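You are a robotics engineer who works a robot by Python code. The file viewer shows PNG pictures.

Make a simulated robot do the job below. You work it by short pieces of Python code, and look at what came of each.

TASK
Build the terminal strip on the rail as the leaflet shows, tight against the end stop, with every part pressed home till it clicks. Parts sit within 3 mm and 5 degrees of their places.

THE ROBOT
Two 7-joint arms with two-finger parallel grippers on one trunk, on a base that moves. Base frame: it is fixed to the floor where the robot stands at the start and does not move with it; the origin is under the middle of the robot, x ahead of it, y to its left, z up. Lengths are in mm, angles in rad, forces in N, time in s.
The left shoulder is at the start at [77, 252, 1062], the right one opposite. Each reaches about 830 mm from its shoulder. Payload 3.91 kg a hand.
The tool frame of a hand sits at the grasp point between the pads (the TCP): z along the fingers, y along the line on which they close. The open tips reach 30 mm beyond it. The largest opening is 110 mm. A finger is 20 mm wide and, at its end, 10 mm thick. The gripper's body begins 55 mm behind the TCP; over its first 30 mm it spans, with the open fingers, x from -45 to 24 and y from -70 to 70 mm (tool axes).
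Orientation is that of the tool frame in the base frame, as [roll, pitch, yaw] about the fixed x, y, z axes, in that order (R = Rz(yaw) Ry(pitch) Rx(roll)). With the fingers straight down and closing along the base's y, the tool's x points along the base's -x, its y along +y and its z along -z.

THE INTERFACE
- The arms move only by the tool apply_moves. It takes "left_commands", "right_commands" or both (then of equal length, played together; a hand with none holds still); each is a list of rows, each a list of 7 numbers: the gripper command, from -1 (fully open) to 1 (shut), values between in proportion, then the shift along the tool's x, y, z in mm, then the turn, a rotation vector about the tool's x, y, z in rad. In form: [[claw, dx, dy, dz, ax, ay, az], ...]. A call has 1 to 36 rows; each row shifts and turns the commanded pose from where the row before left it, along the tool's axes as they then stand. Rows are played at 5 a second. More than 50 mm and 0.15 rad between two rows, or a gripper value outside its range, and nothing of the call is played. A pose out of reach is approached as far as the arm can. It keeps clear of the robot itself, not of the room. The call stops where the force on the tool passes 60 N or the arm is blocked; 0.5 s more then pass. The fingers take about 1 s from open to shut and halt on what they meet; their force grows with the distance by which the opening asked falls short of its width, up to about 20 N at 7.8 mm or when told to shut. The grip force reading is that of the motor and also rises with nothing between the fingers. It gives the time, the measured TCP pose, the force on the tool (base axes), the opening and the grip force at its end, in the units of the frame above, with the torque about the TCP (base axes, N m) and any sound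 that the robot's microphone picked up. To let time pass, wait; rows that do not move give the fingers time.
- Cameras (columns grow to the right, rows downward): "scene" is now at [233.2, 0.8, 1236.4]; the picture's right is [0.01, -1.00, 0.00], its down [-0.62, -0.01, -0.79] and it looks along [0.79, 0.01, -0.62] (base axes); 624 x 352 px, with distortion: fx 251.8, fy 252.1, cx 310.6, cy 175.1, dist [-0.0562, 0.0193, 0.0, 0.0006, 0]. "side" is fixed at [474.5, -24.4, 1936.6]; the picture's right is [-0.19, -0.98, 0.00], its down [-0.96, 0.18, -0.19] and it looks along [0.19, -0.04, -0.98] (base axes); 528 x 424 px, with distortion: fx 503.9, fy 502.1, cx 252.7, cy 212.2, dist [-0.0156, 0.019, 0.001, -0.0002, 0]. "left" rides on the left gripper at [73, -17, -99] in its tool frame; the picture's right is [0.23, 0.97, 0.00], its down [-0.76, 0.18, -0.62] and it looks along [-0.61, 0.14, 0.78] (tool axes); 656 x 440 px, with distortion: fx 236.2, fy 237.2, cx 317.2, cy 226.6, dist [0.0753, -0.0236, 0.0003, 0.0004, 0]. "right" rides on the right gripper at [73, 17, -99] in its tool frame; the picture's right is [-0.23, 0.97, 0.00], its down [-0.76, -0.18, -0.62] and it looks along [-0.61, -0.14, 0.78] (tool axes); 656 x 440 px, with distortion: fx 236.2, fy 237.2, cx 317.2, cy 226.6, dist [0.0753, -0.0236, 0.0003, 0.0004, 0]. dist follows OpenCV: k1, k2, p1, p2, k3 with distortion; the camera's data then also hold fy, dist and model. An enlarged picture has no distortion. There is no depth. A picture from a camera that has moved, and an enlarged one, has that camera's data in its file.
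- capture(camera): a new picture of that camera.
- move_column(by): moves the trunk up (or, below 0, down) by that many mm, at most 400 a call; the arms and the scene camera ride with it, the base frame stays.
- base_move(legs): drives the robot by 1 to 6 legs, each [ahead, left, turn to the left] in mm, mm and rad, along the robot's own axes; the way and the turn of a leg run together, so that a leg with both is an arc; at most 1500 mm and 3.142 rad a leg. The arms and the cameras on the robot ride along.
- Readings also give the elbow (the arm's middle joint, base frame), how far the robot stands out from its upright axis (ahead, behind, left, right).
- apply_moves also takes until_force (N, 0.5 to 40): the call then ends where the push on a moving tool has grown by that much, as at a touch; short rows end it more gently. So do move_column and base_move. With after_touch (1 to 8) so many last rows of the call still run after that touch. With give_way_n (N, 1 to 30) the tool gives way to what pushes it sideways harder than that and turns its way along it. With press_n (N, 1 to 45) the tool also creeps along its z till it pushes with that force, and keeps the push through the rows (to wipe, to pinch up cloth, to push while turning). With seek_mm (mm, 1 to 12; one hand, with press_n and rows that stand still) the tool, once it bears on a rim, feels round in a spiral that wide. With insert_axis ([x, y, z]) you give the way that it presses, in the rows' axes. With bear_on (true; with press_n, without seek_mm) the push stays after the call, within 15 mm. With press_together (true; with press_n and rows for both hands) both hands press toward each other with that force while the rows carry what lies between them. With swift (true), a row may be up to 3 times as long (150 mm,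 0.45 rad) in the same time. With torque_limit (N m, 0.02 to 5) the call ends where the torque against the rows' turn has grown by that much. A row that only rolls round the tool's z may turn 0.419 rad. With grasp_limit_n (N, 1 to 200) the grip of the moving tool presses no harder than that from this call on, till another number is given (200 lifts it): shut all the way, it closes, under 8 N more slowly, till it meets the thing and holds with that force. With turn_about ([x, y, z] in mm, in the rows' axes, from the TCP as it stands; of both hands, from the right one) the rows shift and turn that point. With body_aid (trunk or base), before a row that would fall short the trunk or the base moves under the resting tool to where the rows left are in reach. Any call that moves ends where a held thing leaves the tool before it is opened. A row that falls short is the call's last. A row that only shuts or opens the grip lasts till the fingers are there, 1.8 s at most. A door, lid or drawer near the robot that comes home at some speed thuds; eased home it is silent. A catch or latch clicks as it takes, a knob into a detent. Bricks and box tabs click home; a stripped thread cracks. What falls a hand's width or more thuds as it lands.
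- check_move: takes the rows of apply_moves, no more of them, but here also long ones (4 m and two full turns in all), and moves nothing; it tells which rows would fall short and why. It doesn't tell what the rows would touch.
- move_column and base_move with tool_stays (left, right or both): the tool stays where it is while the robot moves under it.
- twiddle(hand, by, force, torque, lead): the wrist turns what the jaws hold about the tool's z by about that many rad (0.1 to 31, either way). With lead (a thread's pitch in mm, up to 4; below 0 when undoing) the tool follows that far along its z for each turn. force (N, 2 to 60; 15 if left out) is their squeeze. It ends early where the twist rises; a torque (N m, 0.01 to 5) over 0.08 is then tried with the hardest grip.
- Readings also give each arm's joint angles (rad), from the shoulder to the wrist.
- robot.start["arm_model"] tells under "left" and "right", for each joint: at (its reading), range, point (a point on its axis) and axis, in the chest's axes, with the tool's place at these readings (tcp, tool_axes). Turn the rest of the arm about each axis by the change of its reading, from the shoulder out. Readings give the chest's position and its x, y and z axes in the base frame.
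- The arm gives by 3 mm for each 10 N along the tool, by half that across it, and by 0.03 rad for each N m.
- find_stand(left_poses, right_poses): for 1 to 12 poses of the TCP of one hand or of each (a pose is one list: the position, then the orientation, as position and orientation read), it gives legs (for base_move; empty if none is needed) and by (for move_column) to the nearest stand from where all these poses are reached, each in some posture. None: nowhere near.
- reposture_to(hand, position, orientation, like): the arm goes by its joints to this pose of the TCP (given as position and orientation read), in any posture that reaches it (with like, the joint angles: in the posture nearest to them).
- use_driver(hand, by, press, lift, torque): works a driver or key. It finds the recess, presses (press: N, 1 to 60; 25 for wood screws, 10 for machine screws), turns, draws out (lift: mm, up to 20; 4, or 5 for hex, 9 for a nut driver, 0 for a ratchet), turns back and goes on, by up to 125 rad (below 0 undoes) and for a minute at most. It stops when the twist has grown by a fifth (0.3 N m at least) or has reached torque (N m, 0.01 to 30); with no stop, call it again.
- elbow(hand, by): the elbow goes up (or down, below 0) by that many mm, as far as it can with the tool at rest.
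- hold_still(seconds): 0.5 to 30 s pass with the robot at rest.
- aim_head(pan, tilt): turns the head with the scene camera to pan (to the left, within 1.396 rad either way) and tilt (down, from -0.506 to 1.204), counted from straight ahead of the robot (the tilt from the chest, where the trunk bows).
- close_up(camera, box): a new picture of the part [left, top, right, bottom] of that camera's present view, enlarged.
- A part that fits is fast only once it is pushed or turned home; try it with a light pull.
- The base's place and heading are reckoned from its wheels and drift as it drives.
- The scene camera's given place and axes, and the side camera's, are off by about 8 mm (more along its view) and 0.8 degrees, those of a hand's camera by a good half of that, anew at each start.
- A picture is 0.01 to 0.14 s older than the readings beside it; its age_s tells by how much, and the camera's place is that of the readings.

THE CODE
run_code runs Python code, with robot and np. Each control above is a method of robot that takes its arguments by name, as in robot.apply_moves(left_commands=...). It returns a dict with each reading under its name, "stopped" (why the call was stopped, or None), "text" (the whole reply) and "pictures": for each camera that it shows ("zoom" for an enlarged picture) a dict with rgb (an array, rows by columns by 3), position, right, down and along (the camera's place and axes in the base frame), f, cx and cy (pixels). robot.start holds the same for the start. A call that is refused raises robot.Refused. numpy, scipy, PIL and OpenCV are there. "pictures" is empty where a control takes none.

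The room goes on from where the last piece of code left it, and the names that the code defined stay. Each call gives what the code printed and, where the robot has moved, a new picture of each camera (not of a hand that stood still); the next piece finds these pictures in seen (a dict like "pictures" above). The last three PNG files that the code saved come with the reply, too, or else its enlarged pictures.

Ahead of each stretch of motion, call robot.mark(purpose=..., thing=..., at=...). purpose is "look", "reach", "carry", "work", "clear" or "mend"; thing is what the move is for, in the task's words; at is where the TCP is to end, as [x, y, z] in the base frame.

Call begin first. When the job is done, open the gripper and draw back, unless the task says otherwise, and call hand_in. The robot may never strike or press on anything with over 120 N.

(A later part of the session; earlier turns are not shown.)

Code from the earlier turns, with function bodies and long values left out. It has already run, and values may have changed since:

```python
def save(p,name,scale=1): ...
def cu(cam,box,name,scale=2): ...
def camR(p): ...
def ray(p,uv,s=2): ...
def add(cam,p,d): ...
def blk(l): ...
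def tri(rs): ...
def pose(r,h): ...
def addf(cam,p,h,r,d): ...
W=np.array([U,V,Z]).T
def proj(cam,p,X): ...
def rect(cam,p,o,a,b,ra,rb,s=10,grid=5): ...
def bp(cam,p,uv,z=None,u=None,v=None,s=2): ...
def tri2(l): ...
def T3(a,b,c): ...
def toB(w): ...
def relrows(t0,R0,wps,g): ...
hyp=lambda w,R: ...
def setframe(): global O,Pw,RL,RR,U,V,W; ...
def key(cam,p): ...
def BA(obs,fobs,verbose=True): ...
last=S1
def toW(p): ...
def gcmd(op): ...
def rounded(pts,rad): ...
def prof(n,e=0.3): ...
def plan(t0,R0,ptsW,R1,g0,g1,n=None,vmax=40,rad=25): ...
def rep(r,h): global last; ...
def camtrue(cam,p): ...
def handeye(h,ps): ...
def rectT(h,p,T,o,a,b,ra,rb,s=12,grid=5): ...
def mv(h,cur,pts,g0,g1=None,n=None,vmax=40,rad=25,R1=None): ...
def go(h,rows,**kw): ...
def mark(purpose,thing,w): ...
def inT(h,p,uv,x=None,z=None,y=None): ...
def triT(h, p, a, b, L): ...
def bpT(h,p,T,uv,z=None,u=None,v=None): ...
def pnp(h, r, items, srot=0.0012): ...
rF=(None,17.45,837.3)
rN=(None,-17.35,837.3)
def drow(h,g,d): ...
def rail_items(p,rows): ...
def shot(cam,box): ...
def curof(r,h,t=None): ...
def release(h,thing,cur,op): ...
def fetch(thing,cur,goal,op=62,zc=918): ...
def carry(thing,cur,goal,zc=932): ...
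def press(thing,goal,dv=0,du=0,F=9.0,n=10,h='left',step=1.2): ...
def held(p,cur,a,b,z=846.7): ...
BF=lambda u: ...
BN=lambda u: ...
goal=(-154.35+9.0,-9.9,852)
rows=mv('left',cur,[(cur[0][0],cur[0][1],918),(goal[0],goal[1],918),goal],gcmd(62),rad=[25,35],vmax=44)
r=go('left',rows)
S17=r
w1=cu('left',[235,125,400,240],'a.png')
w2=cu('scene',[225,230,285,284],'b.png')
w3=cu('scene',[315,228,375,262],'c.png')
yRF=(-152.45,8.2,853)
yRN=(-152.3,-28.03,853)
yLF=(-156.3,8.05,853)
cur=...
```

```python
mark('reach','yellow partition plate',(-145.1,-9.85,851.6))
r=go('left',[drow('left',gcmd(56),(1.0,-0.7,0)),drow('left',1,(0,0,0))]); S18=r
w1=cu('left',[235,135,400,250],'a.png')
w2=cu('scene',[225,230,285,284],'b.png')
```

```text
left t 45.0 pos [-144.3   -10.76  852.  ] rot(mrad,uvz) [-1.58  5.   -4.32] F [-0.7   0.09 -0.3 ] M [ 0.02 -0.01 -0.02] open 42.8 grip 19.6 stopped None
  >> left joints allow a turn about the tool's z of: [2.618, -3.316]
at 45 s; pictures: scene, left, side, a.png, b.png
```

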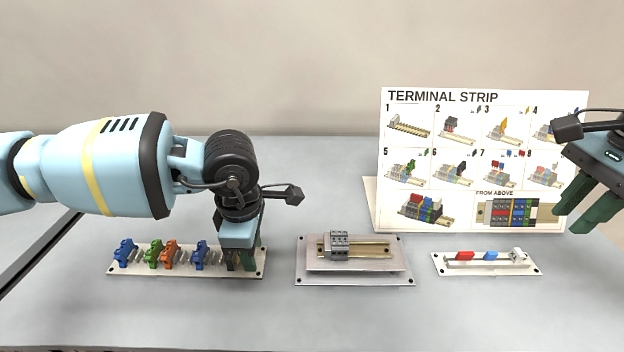

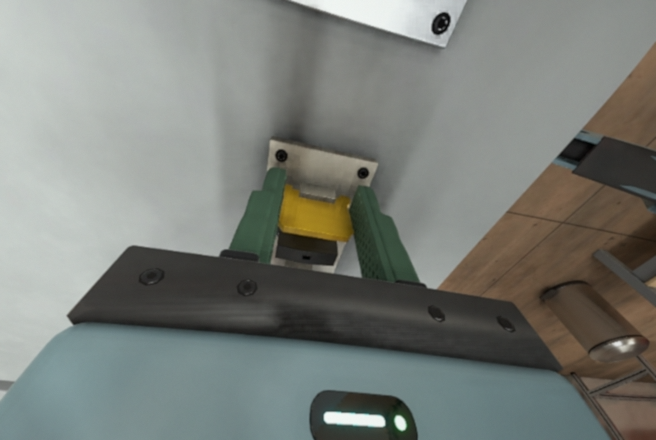

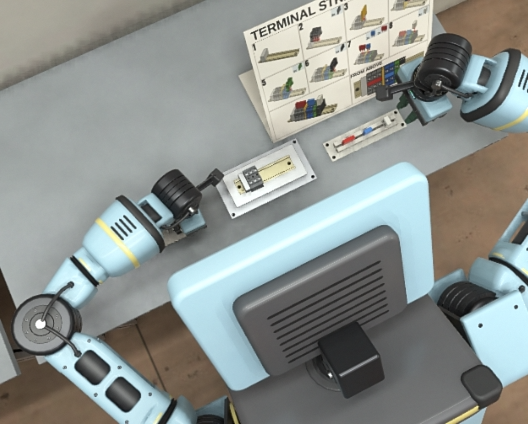

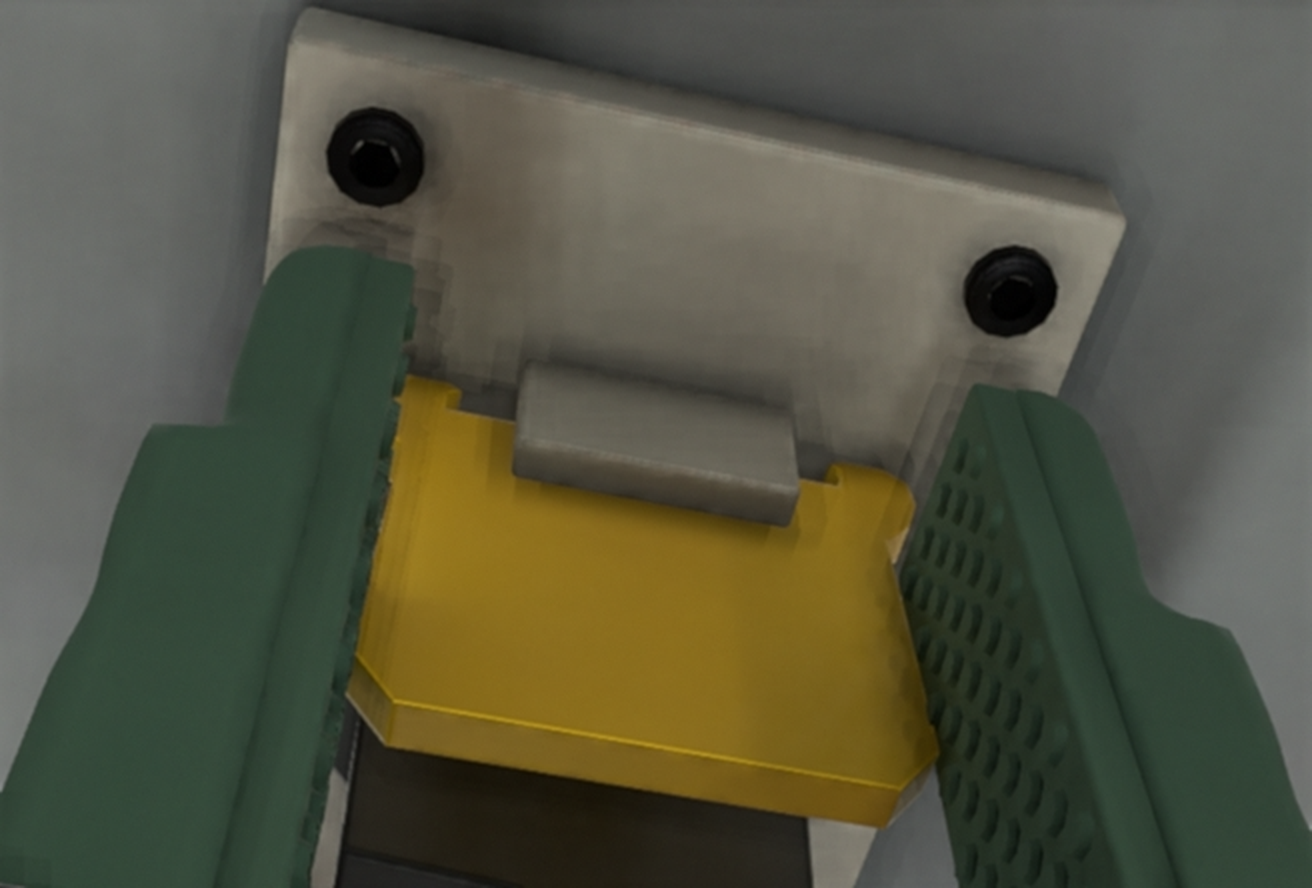

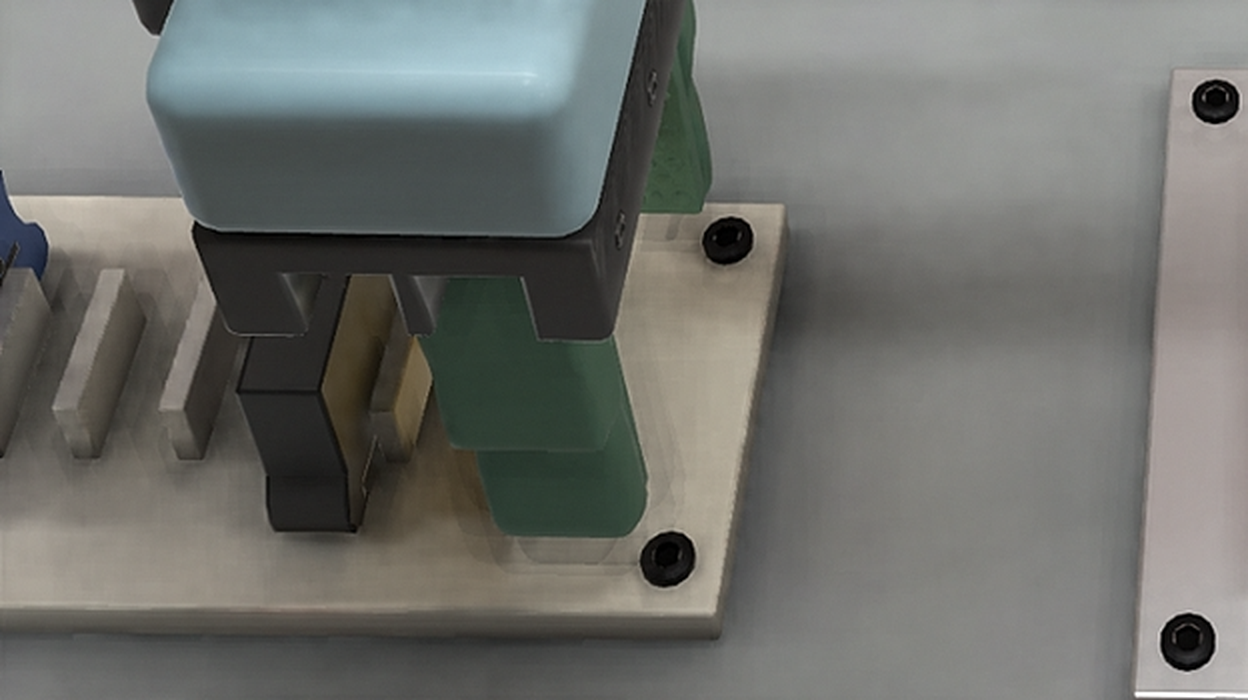

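```python
cur=pnp('left',S18,[(w1,Pw['RFR'],(374,163)),(w1,Pw['RNR'],(1011,297))])
for uv in [(394,700),(897,788)]: print(bpT('left',w1,cur,uv,z=853))
for uv in [(388,747),(886,827)]: print(bpT('left',w1,cur,uv,z=853))
offy=cur[1].T@(np.array([-154.35,-9.9,853])-cur[0]); print(offy)
goal=(33.6+9.3+2.2,0,884.5)
mark('carry','yellow partition plate',goal)
rows=mv('left',cur,[(cur[0][0],cur[0][1],936),(goal[0],goal[1],936),goal],1,rad=[40,18],vmax=42,R1=W@cur[1])
r=go('left',rows); S19=r
w1=cu('left',[235,135,400,250],'a.png')
w2=cu('left',[290,10,440,110],'b.png')
w3=cu('scene',[315,228,375,262],'c.png')
```

```text
TCP [-143.88   -9.85  852.4 ] vs reading [0.42 0.92 0.4 ] rot [-1.56  4.97 -4.35] res mm [-0.05 -0.02  0.03  0.02]
[-151.24    8.53  853.  ]
[-151.54  -27.73  853.  ]
[-155.54    8.37  853.  ]
[-155.35  -28.1   853.  ]
[-10.47   0.1   -0.54]
left t 47.5 pos [ 45.6    2.31 882.9 ] rot(mrad,uvz) [-1.59  3.   -4.33] F [ 0.86 -0.65 -0.3 ] M [-0.   -0.01  0.02] open 42.8 grip 19.8 stopped None
  >> left joints allow a turn about the tool's z of: [2.618, -3.316]
at 47 s; pictures: scene, left, side, a.png, b.png, c.png
```

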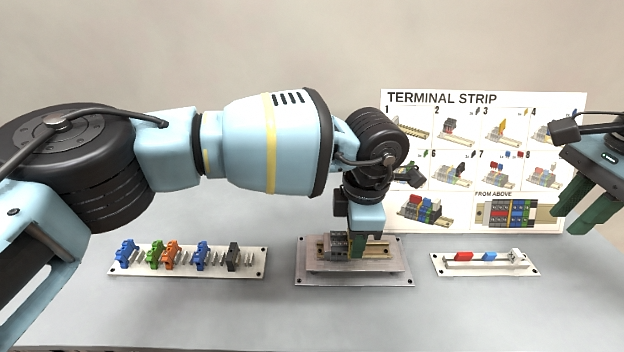

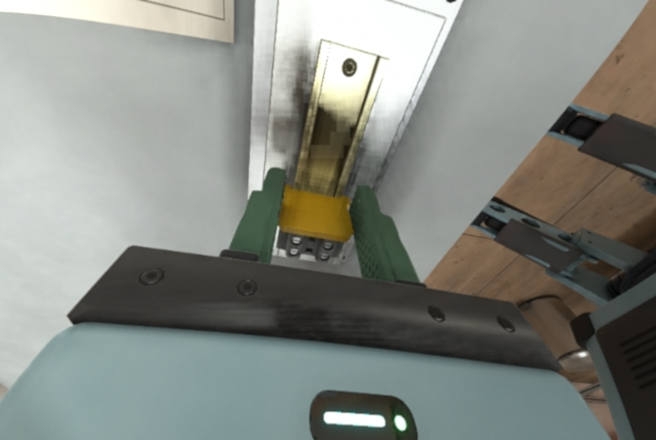

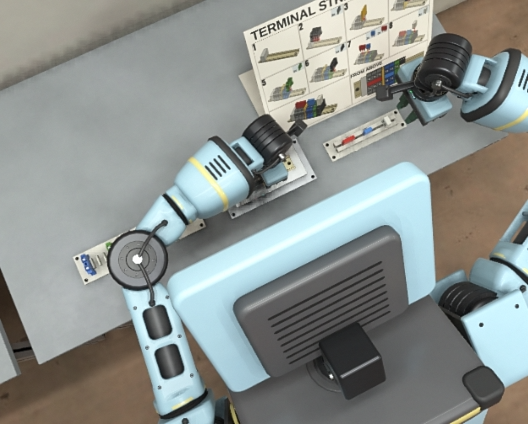

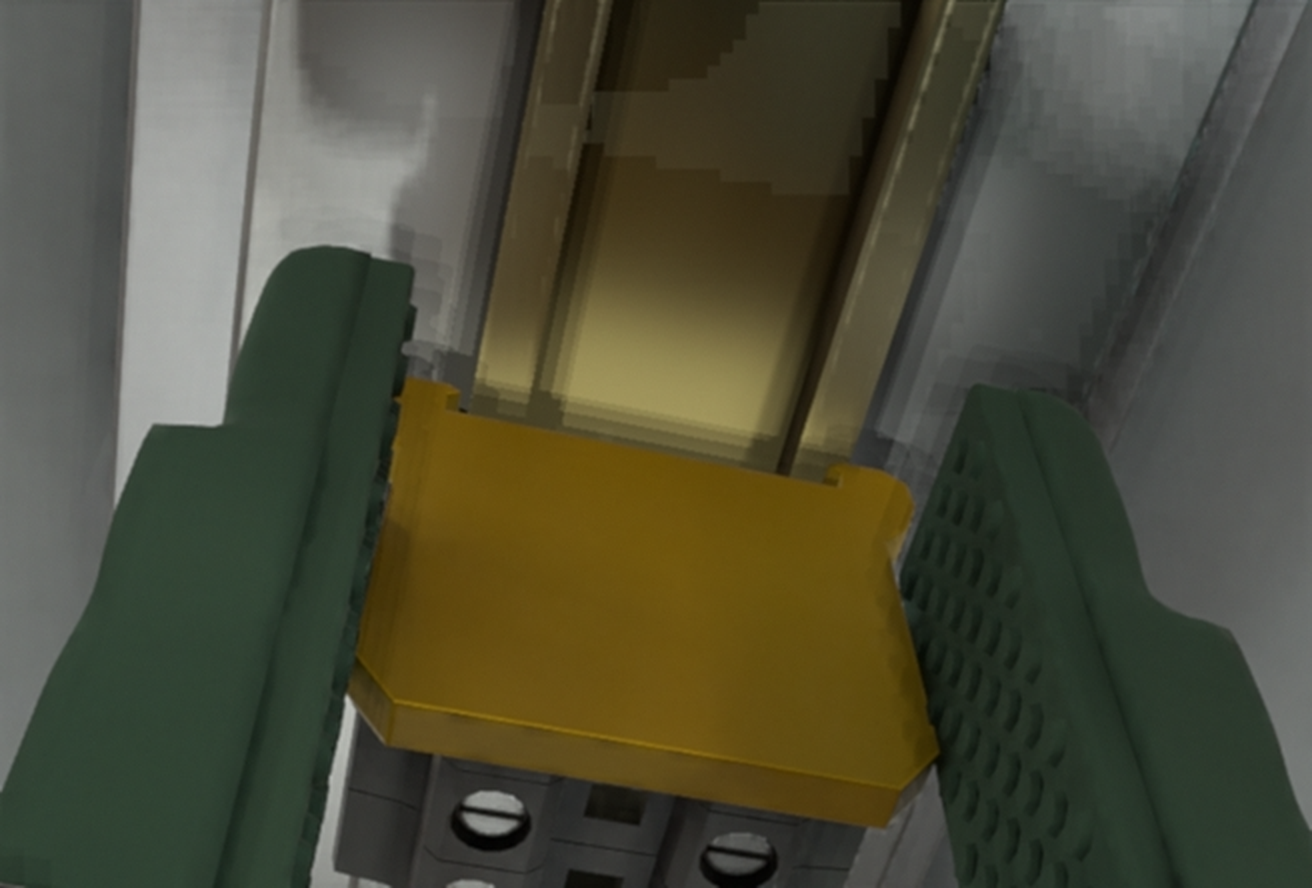

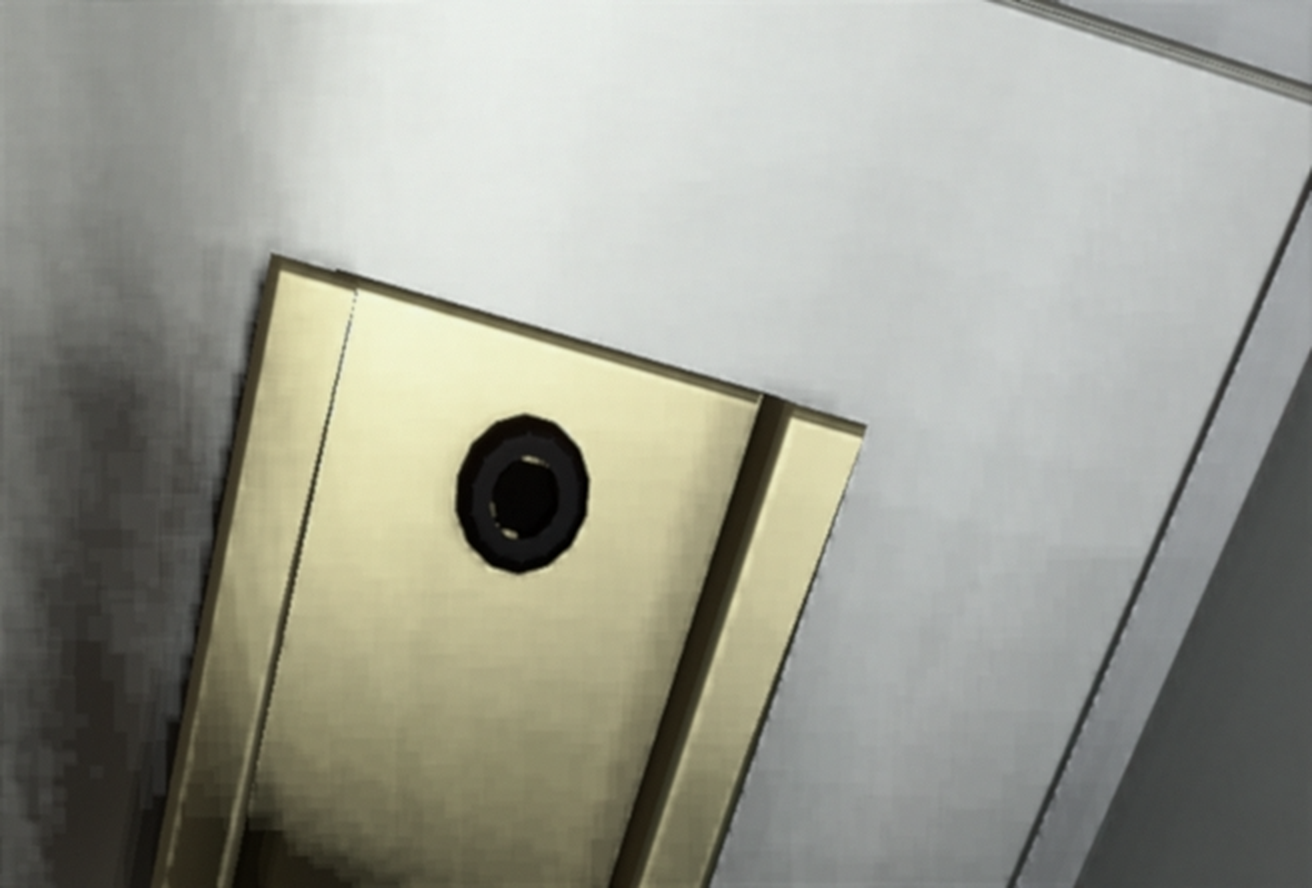

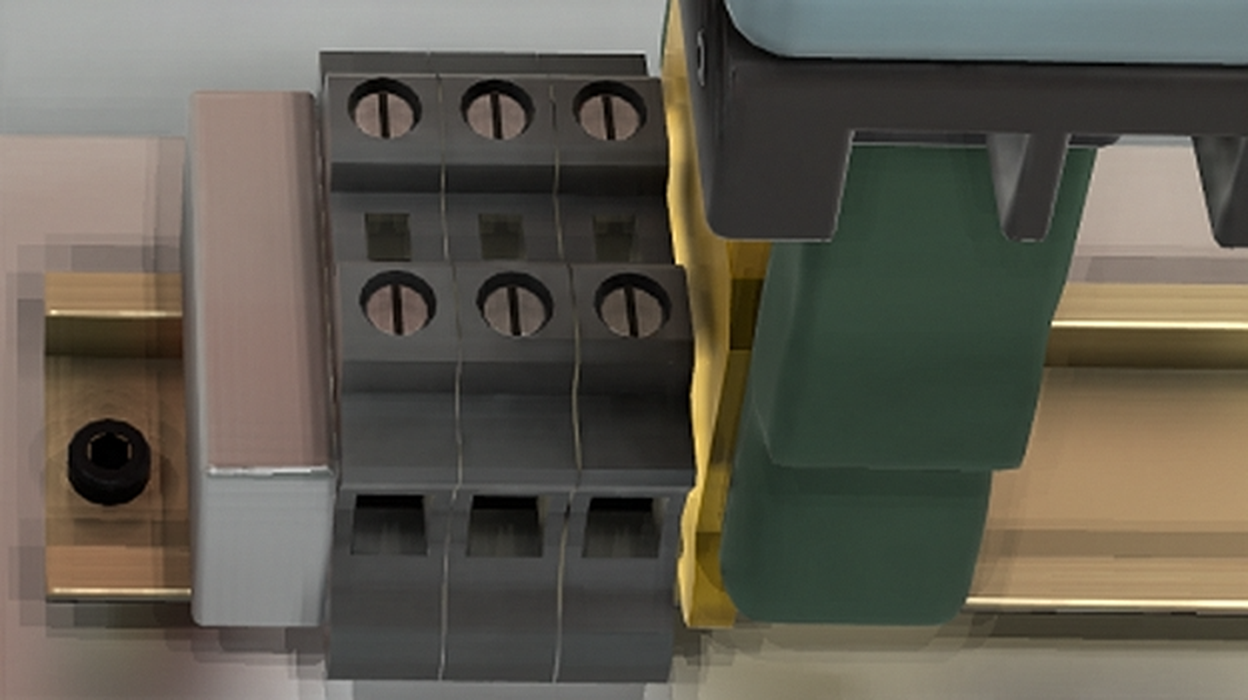

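```python
cur=pnp('left',S19,[(w1,rF,(544,0)),(w1,rF,(474,390)),(w1,rN,(1005,0)),(w1,rN,(860,440)),(w2,Pw['sR'],(524,497)),(w2,Pw['rFR'],(272,254)),(w2,Pw['rNR'],(867,425)),(w1,BF(16.05),(491,821)),(w1,BN(16.05),(739,862))])
zt=cur[0][2]+0.55
print('top R',[bpT('left',w1,cur,uv,z=zt) for uv in [(394,700),(897,788)]])
print('top L',[bpT('left',w1,cur,uv,z=zt) for uv in [(388,747),(886,827)]])
print('seat R',[bpT('left',w1,cur,uv,z=zt-40.5) for uv in [(448,409),(837,487)]])
ref=bp('scene',w3,(109,451),z=833.2)-Pw['sL']; print(ref)
print('scene: foot L',bp('scene',w3,(690,627),z=zt-43)-ref,'knee L',bp('scene',w3,(696,533),z=zt-33)-ref,'shoulder L',bp('scene',w3,(728,350),z=zt-5)-ref,'top L',bp('scene',w3,(733,280),z=zt)-ref,'blk3 R',bp('scene',w3,(693,487),z=863.3)-ref)
```

```text
TCP [ 44.39   1.69 883.12] vs reading [-1.21 -0.63  0.22] rot [-1.3   3.08 -4.51] res mm [-0.22  0.02 -0.15  0.26 -0.09 -0.12  0.01 -0.09 -0.09  0.15  0.04  0.1   0.05 -0.01]
top R [array([ 37.  ,  20.07, 883.67]), array([ 36.7 , -16.21, 883.67])]
top L [array([ 32.71,  19.91, 883.67]), array([ 32.9 , -16.57, 883.67])]
seat R [array([ 36.73,  19.46, 843.17]), array([ 36.42, -15.45, 843.17])]
[ 0.15  0.75 -0.03]
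scene: foot L [ 32.86 -22.71 840.71] knee L [ 32.75 -19.74 850.71] shoulder L [ 32.7  -20.52 878.71] top L [ 33.   -17.07 883.71] blk3 R [ 30.88 -23.59 863.33]
at 47 s; pictures: none, as the robot has not moved
```

```python
def press(thing,goal,dv=0,du=0,F=8.0,n=10,h='left',step=1.2,dz0=-0.4):
    mark('work',thing,goal)
    rows=[drow(h,1,(du,dv,dz0))]+[drow(h,1,(0,0,-step))]*n
    return go(h,rows,until_force=F)
r=press('yellow partition plate',(43.2,0,877.4),dv=-1.7,du=-1.2,F=8,n=11); S20=r
w1=cu('left',[235,135,400,250],'a.png')
w3=cu('scene',[315,228,375,262],'c.png')
```

```text
left t 50.2 pos [ 42.89   0.35 877.6 ] rot(mrad,uvz) [-1.58  5.   -4.32] F [-3.21 -0.38  0.2 ] M [0.01 0.06 0.  ] open 42.8 grip 19.8 stopped stopped in row 11 (left hand): the force on the tool changed by as much as was asked; the commanded pose now lies on the row's line, as far along as the tool got
  >> left joints allow a turn about the tool's z of: [2.618, -3.316]
  >> heard: snap
  >> stopped in row 11 (left hand): the force on the tool changed by as much as was asked; the commanded pose now lies on the row's line, as far along as the tool got
at 50 s; pictures: scene, left, side, a.png, c.png
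```

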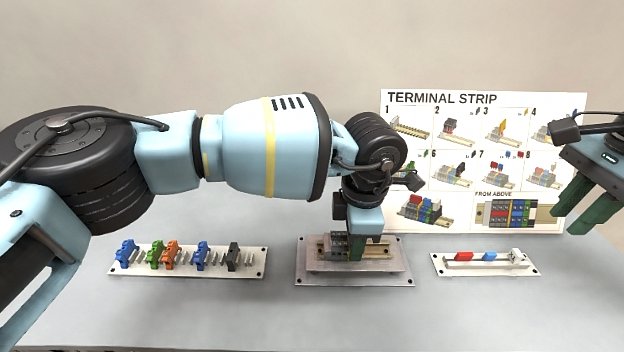

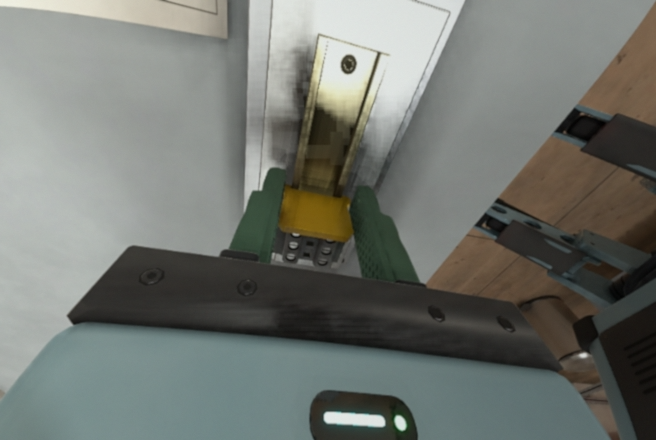

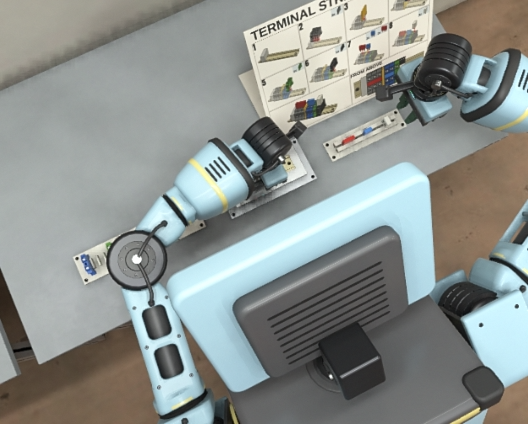

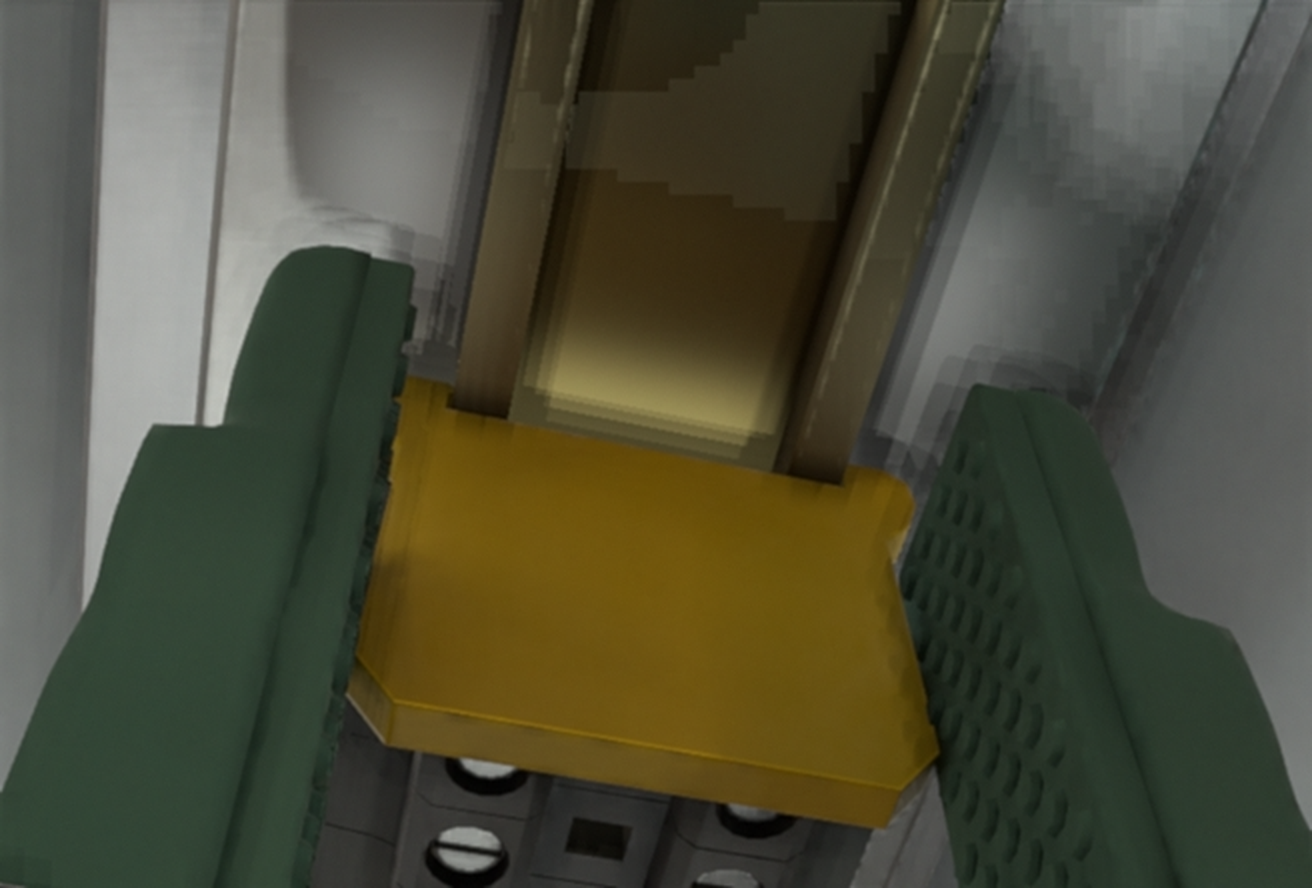

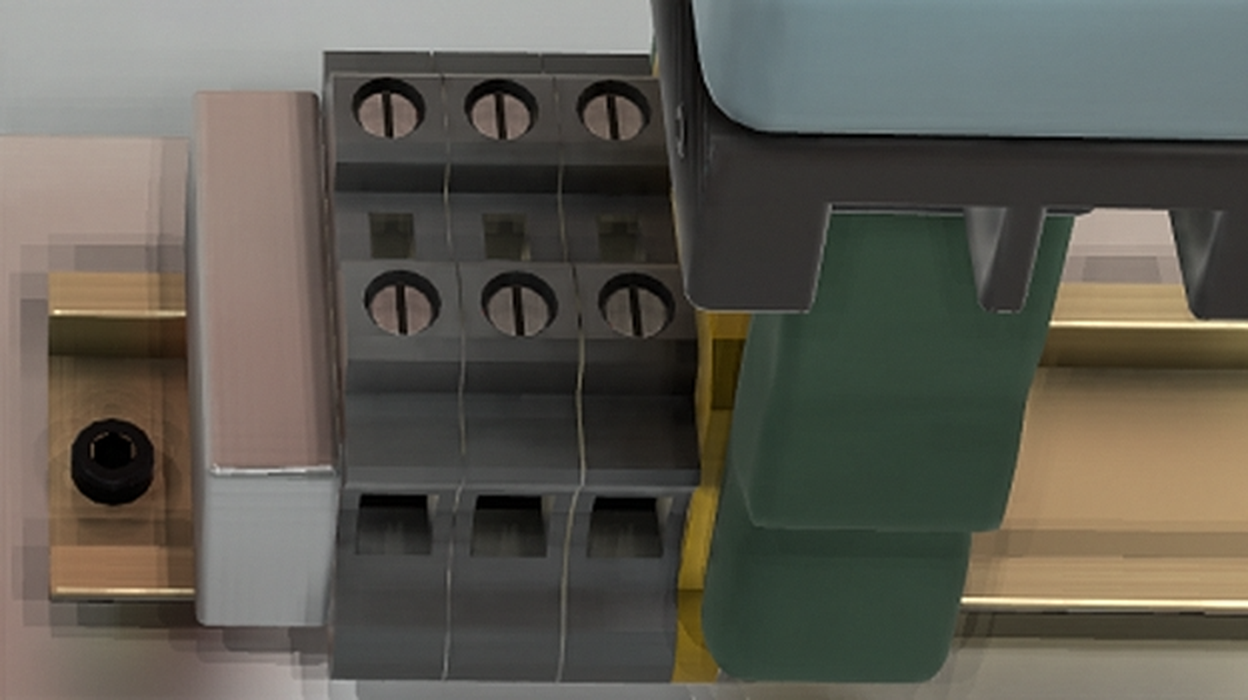

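```python
cur=(np.array([43.2,0.0,877.5]),curof(last,'left')[1])
release('left','yellow partition plate',cur,62)
goal=(-243.83+6.8,-9.9,852)
r=fetch('blue terminal block',cur,goal,zc=922); S21=r
w1=cu('left',[235,125,400,240],'a.png')
w2=cu('left',[265,0,445,125],'b.png')
w3=cu('scene',[315,226,375,260],'c.png')
```

```text
left t 50.9 pos [ 44.21   0.62 877.4 ] rot(mrad,uvz) [-1.58  5.   -4.32] F [ 0.38  0.62 -0.2 ] M [-0.02  0.04  0.01] open 62.1 grip 0.0 stopped None
  >> left joints allow a turn about the tool's z of: [2.618, -3.316]
left t 54.1 pos [-238.44  -12.96  850.7 ] rot(mrad,uvz) [1.59 2.   4.67] F [ 0.07 -0.12  0.8 ] M [-0.02 -0.03 -0.03] open 40.7 grip 20.8 stopped None
  >> left joints allow a turn about the tool's z of: [2.443, -3.491]
at 54 s; pictures: scene, left, side, a.png, b.png, c.png
```

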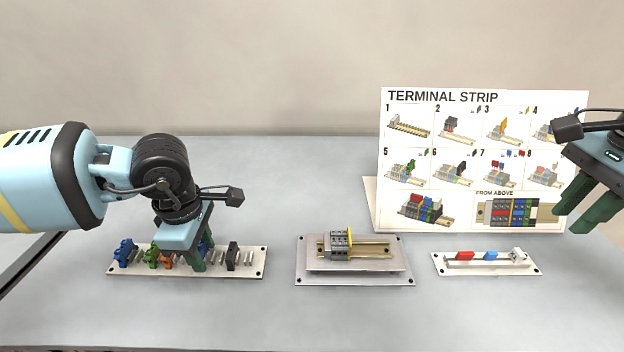

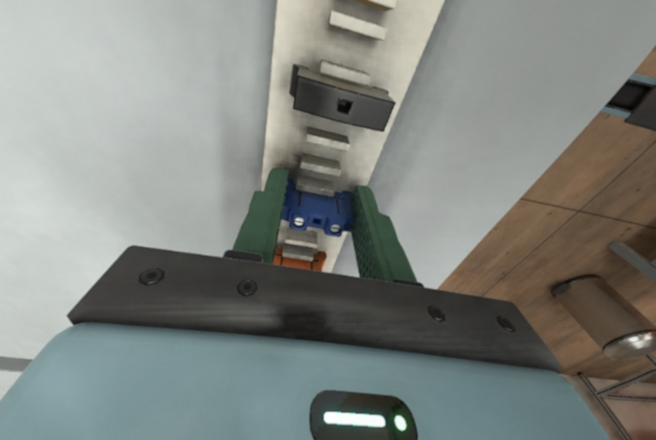

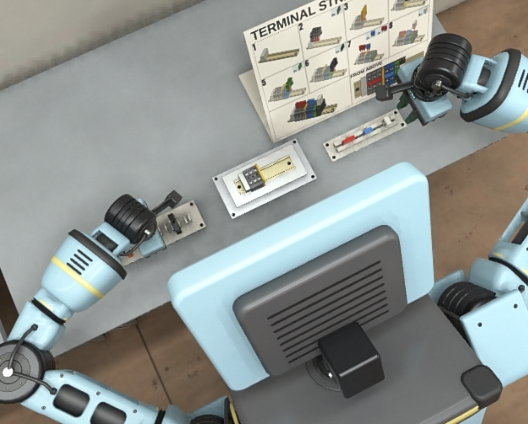

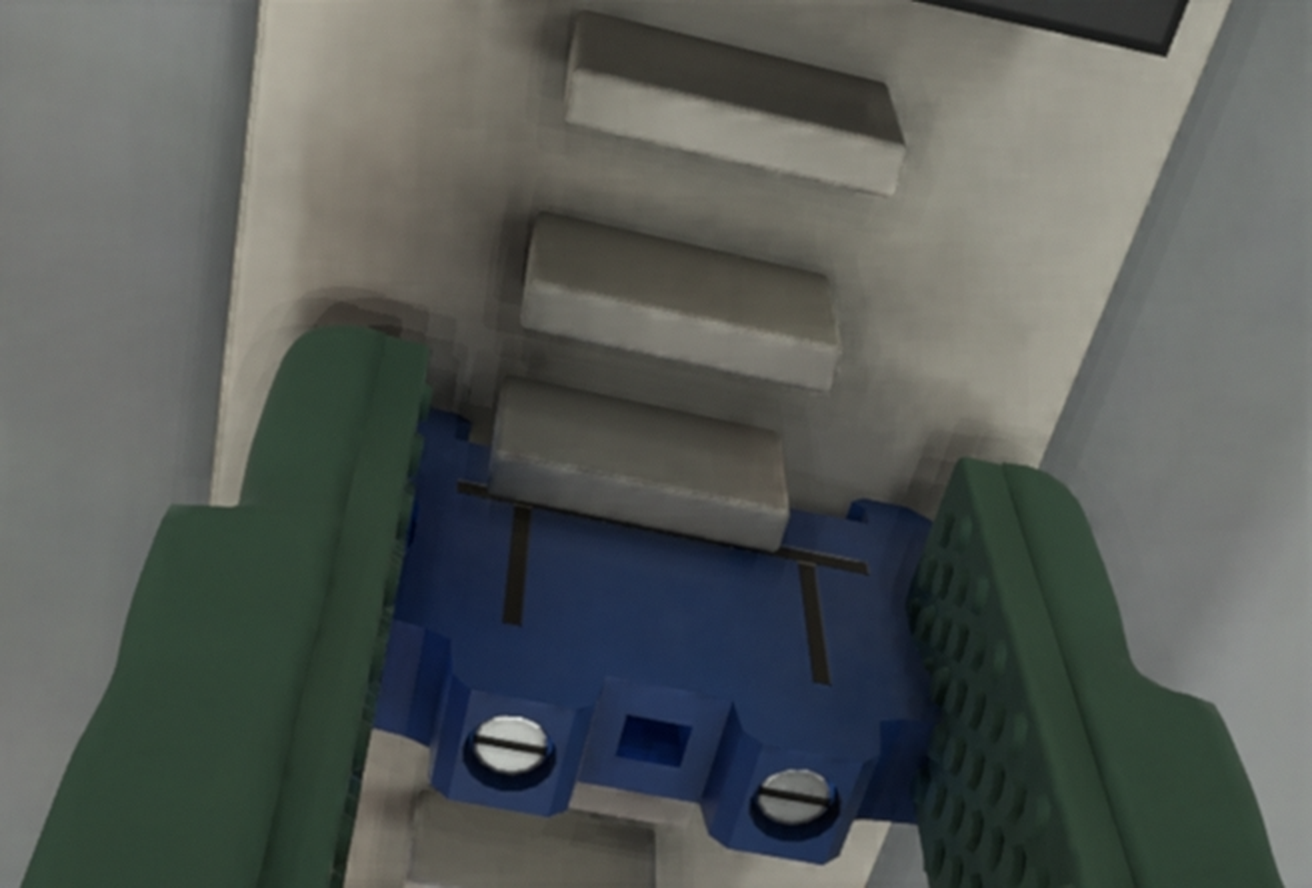

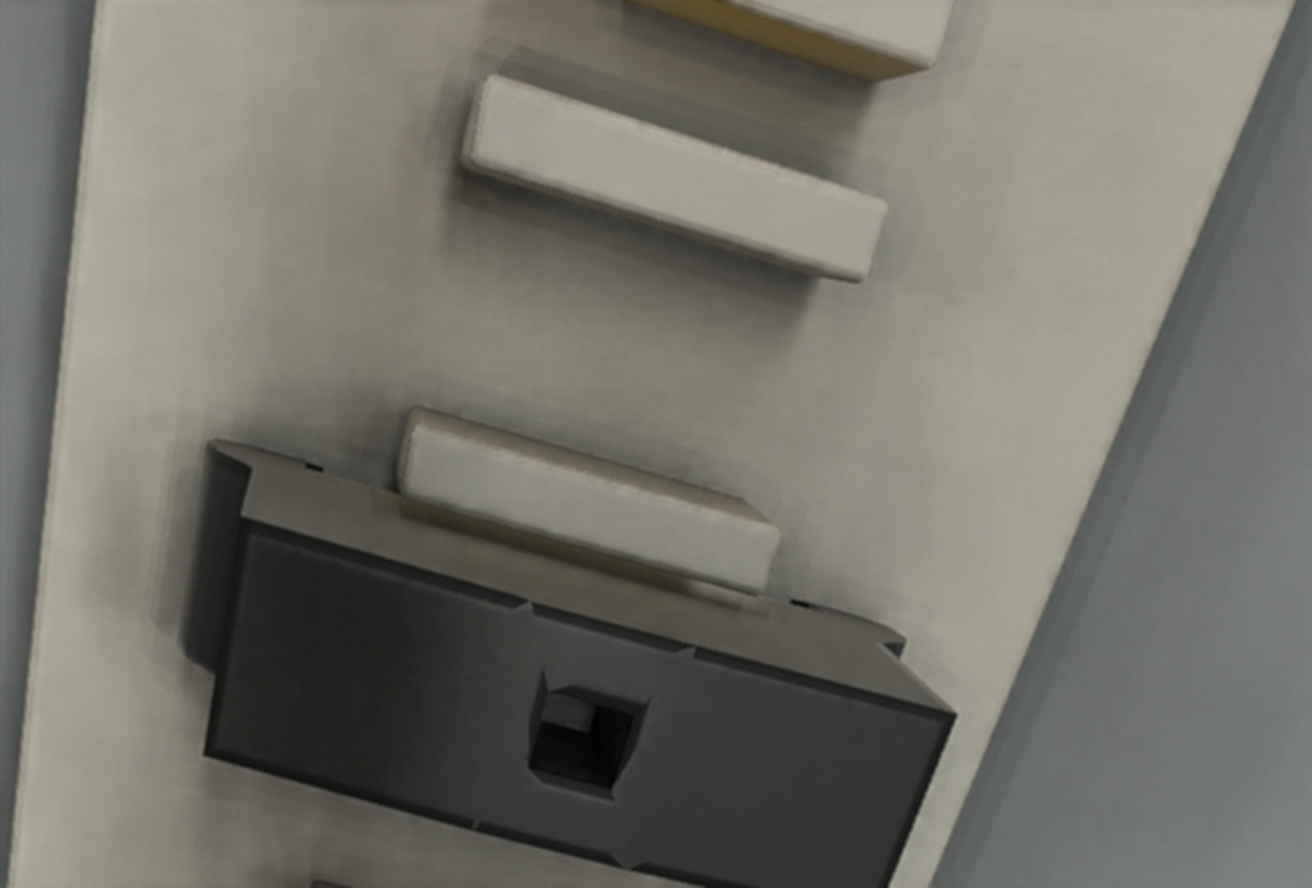

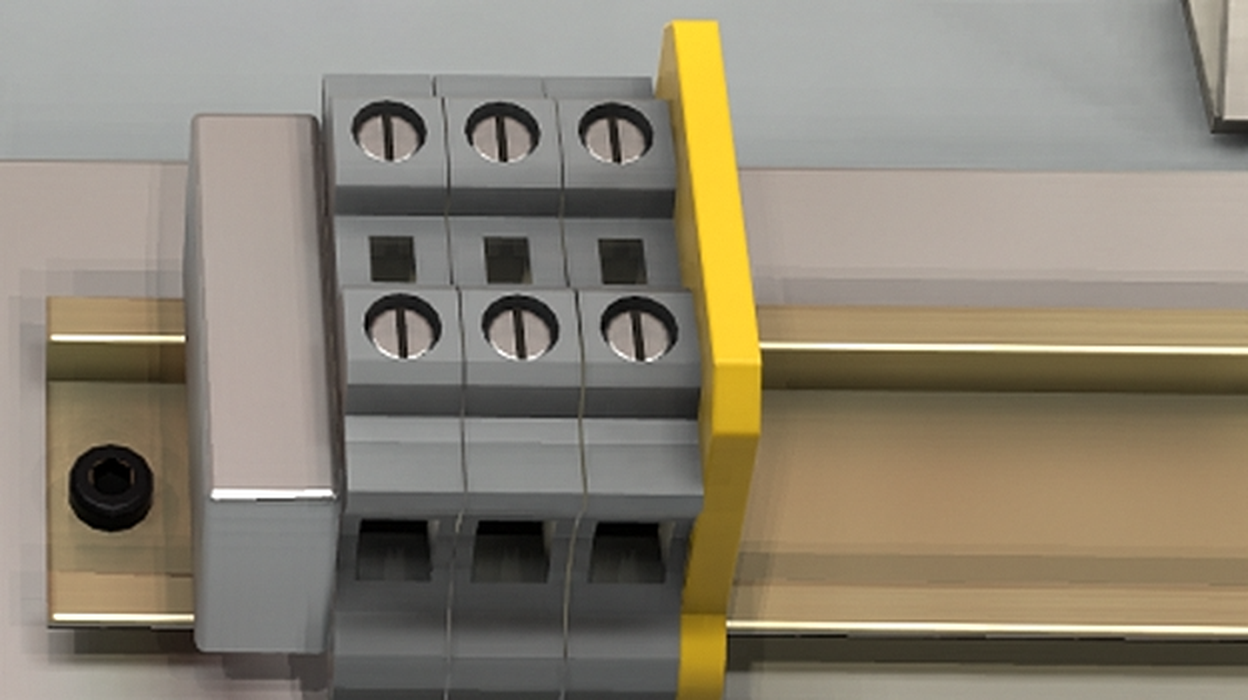

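```python
ref=bp('scene',w3,(111,477),z=833.2)-Pw['sL']
print('yellow',[bp('scene',w3,uv,z=877.8)-ref for uv in [(673,20),(718,21),(714,363),(761,363)]],'blk3',bp('scene',w3,(639,329),z=871.4)-ref)
cur=pnp('left',S21,[(w2,Pw['kFR'],(240,517)),(w2,Pw['kFL'],(204,755)),(w1,Pw['kNL'],(1166,56)),(w2,Pw['kh'],(586,738))])
off=held(w1,cur,(510,751),(795,803))
goal=(40.5-off[0]+2.5,-0.5,884.0)
r=carry('blue terminal block',cur,goal,zc=940); S22=r
w1=cu('left',[235,135,400,250],'a.png')
w2=cu('left',[290,25,440,125],'b.png')
w3=cu('scene',[320,228,380,262],'c.png')
```

```text
yellow [array([ 31.47,  17.88, 877.83]), array([ 35.52,  17.82, 877.83]), array([ 31.2 , -18.84, 877.83]), array([ 35.17, -18.79, 877.83])] blk3 [ 26.21 -10.82 871.43]
TCP [-237.26  -12.92  849.8 ] vs reading [ 1.18  0.04 -0.9 ] rot [1.59 2.02 5.07] res mm [ 0.04  0.09  0.01 -0.09  0.18 -0.22 -0.22  0.18]
[-243.62   -2.32  846.7 ] [-243.64  -23.2   846.7 ] in tool [-6.36 -0.19  3.12]
left t 56.9 pos [ 48.69   0.34 884.5 ] rot(mrad,uvz) [-0.6  -4.   -1.33] F [ 0.53 -0.35 -0.3 ] M [ 0.02 -0.01 -0.02] open 40.6 grip 20.6 stopped None
  >> left joints allow a turn about the tool's z of: [2.618, -3.316]
at 57 s; pictures: scene, left, side, a.png, b.png, c.png
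```

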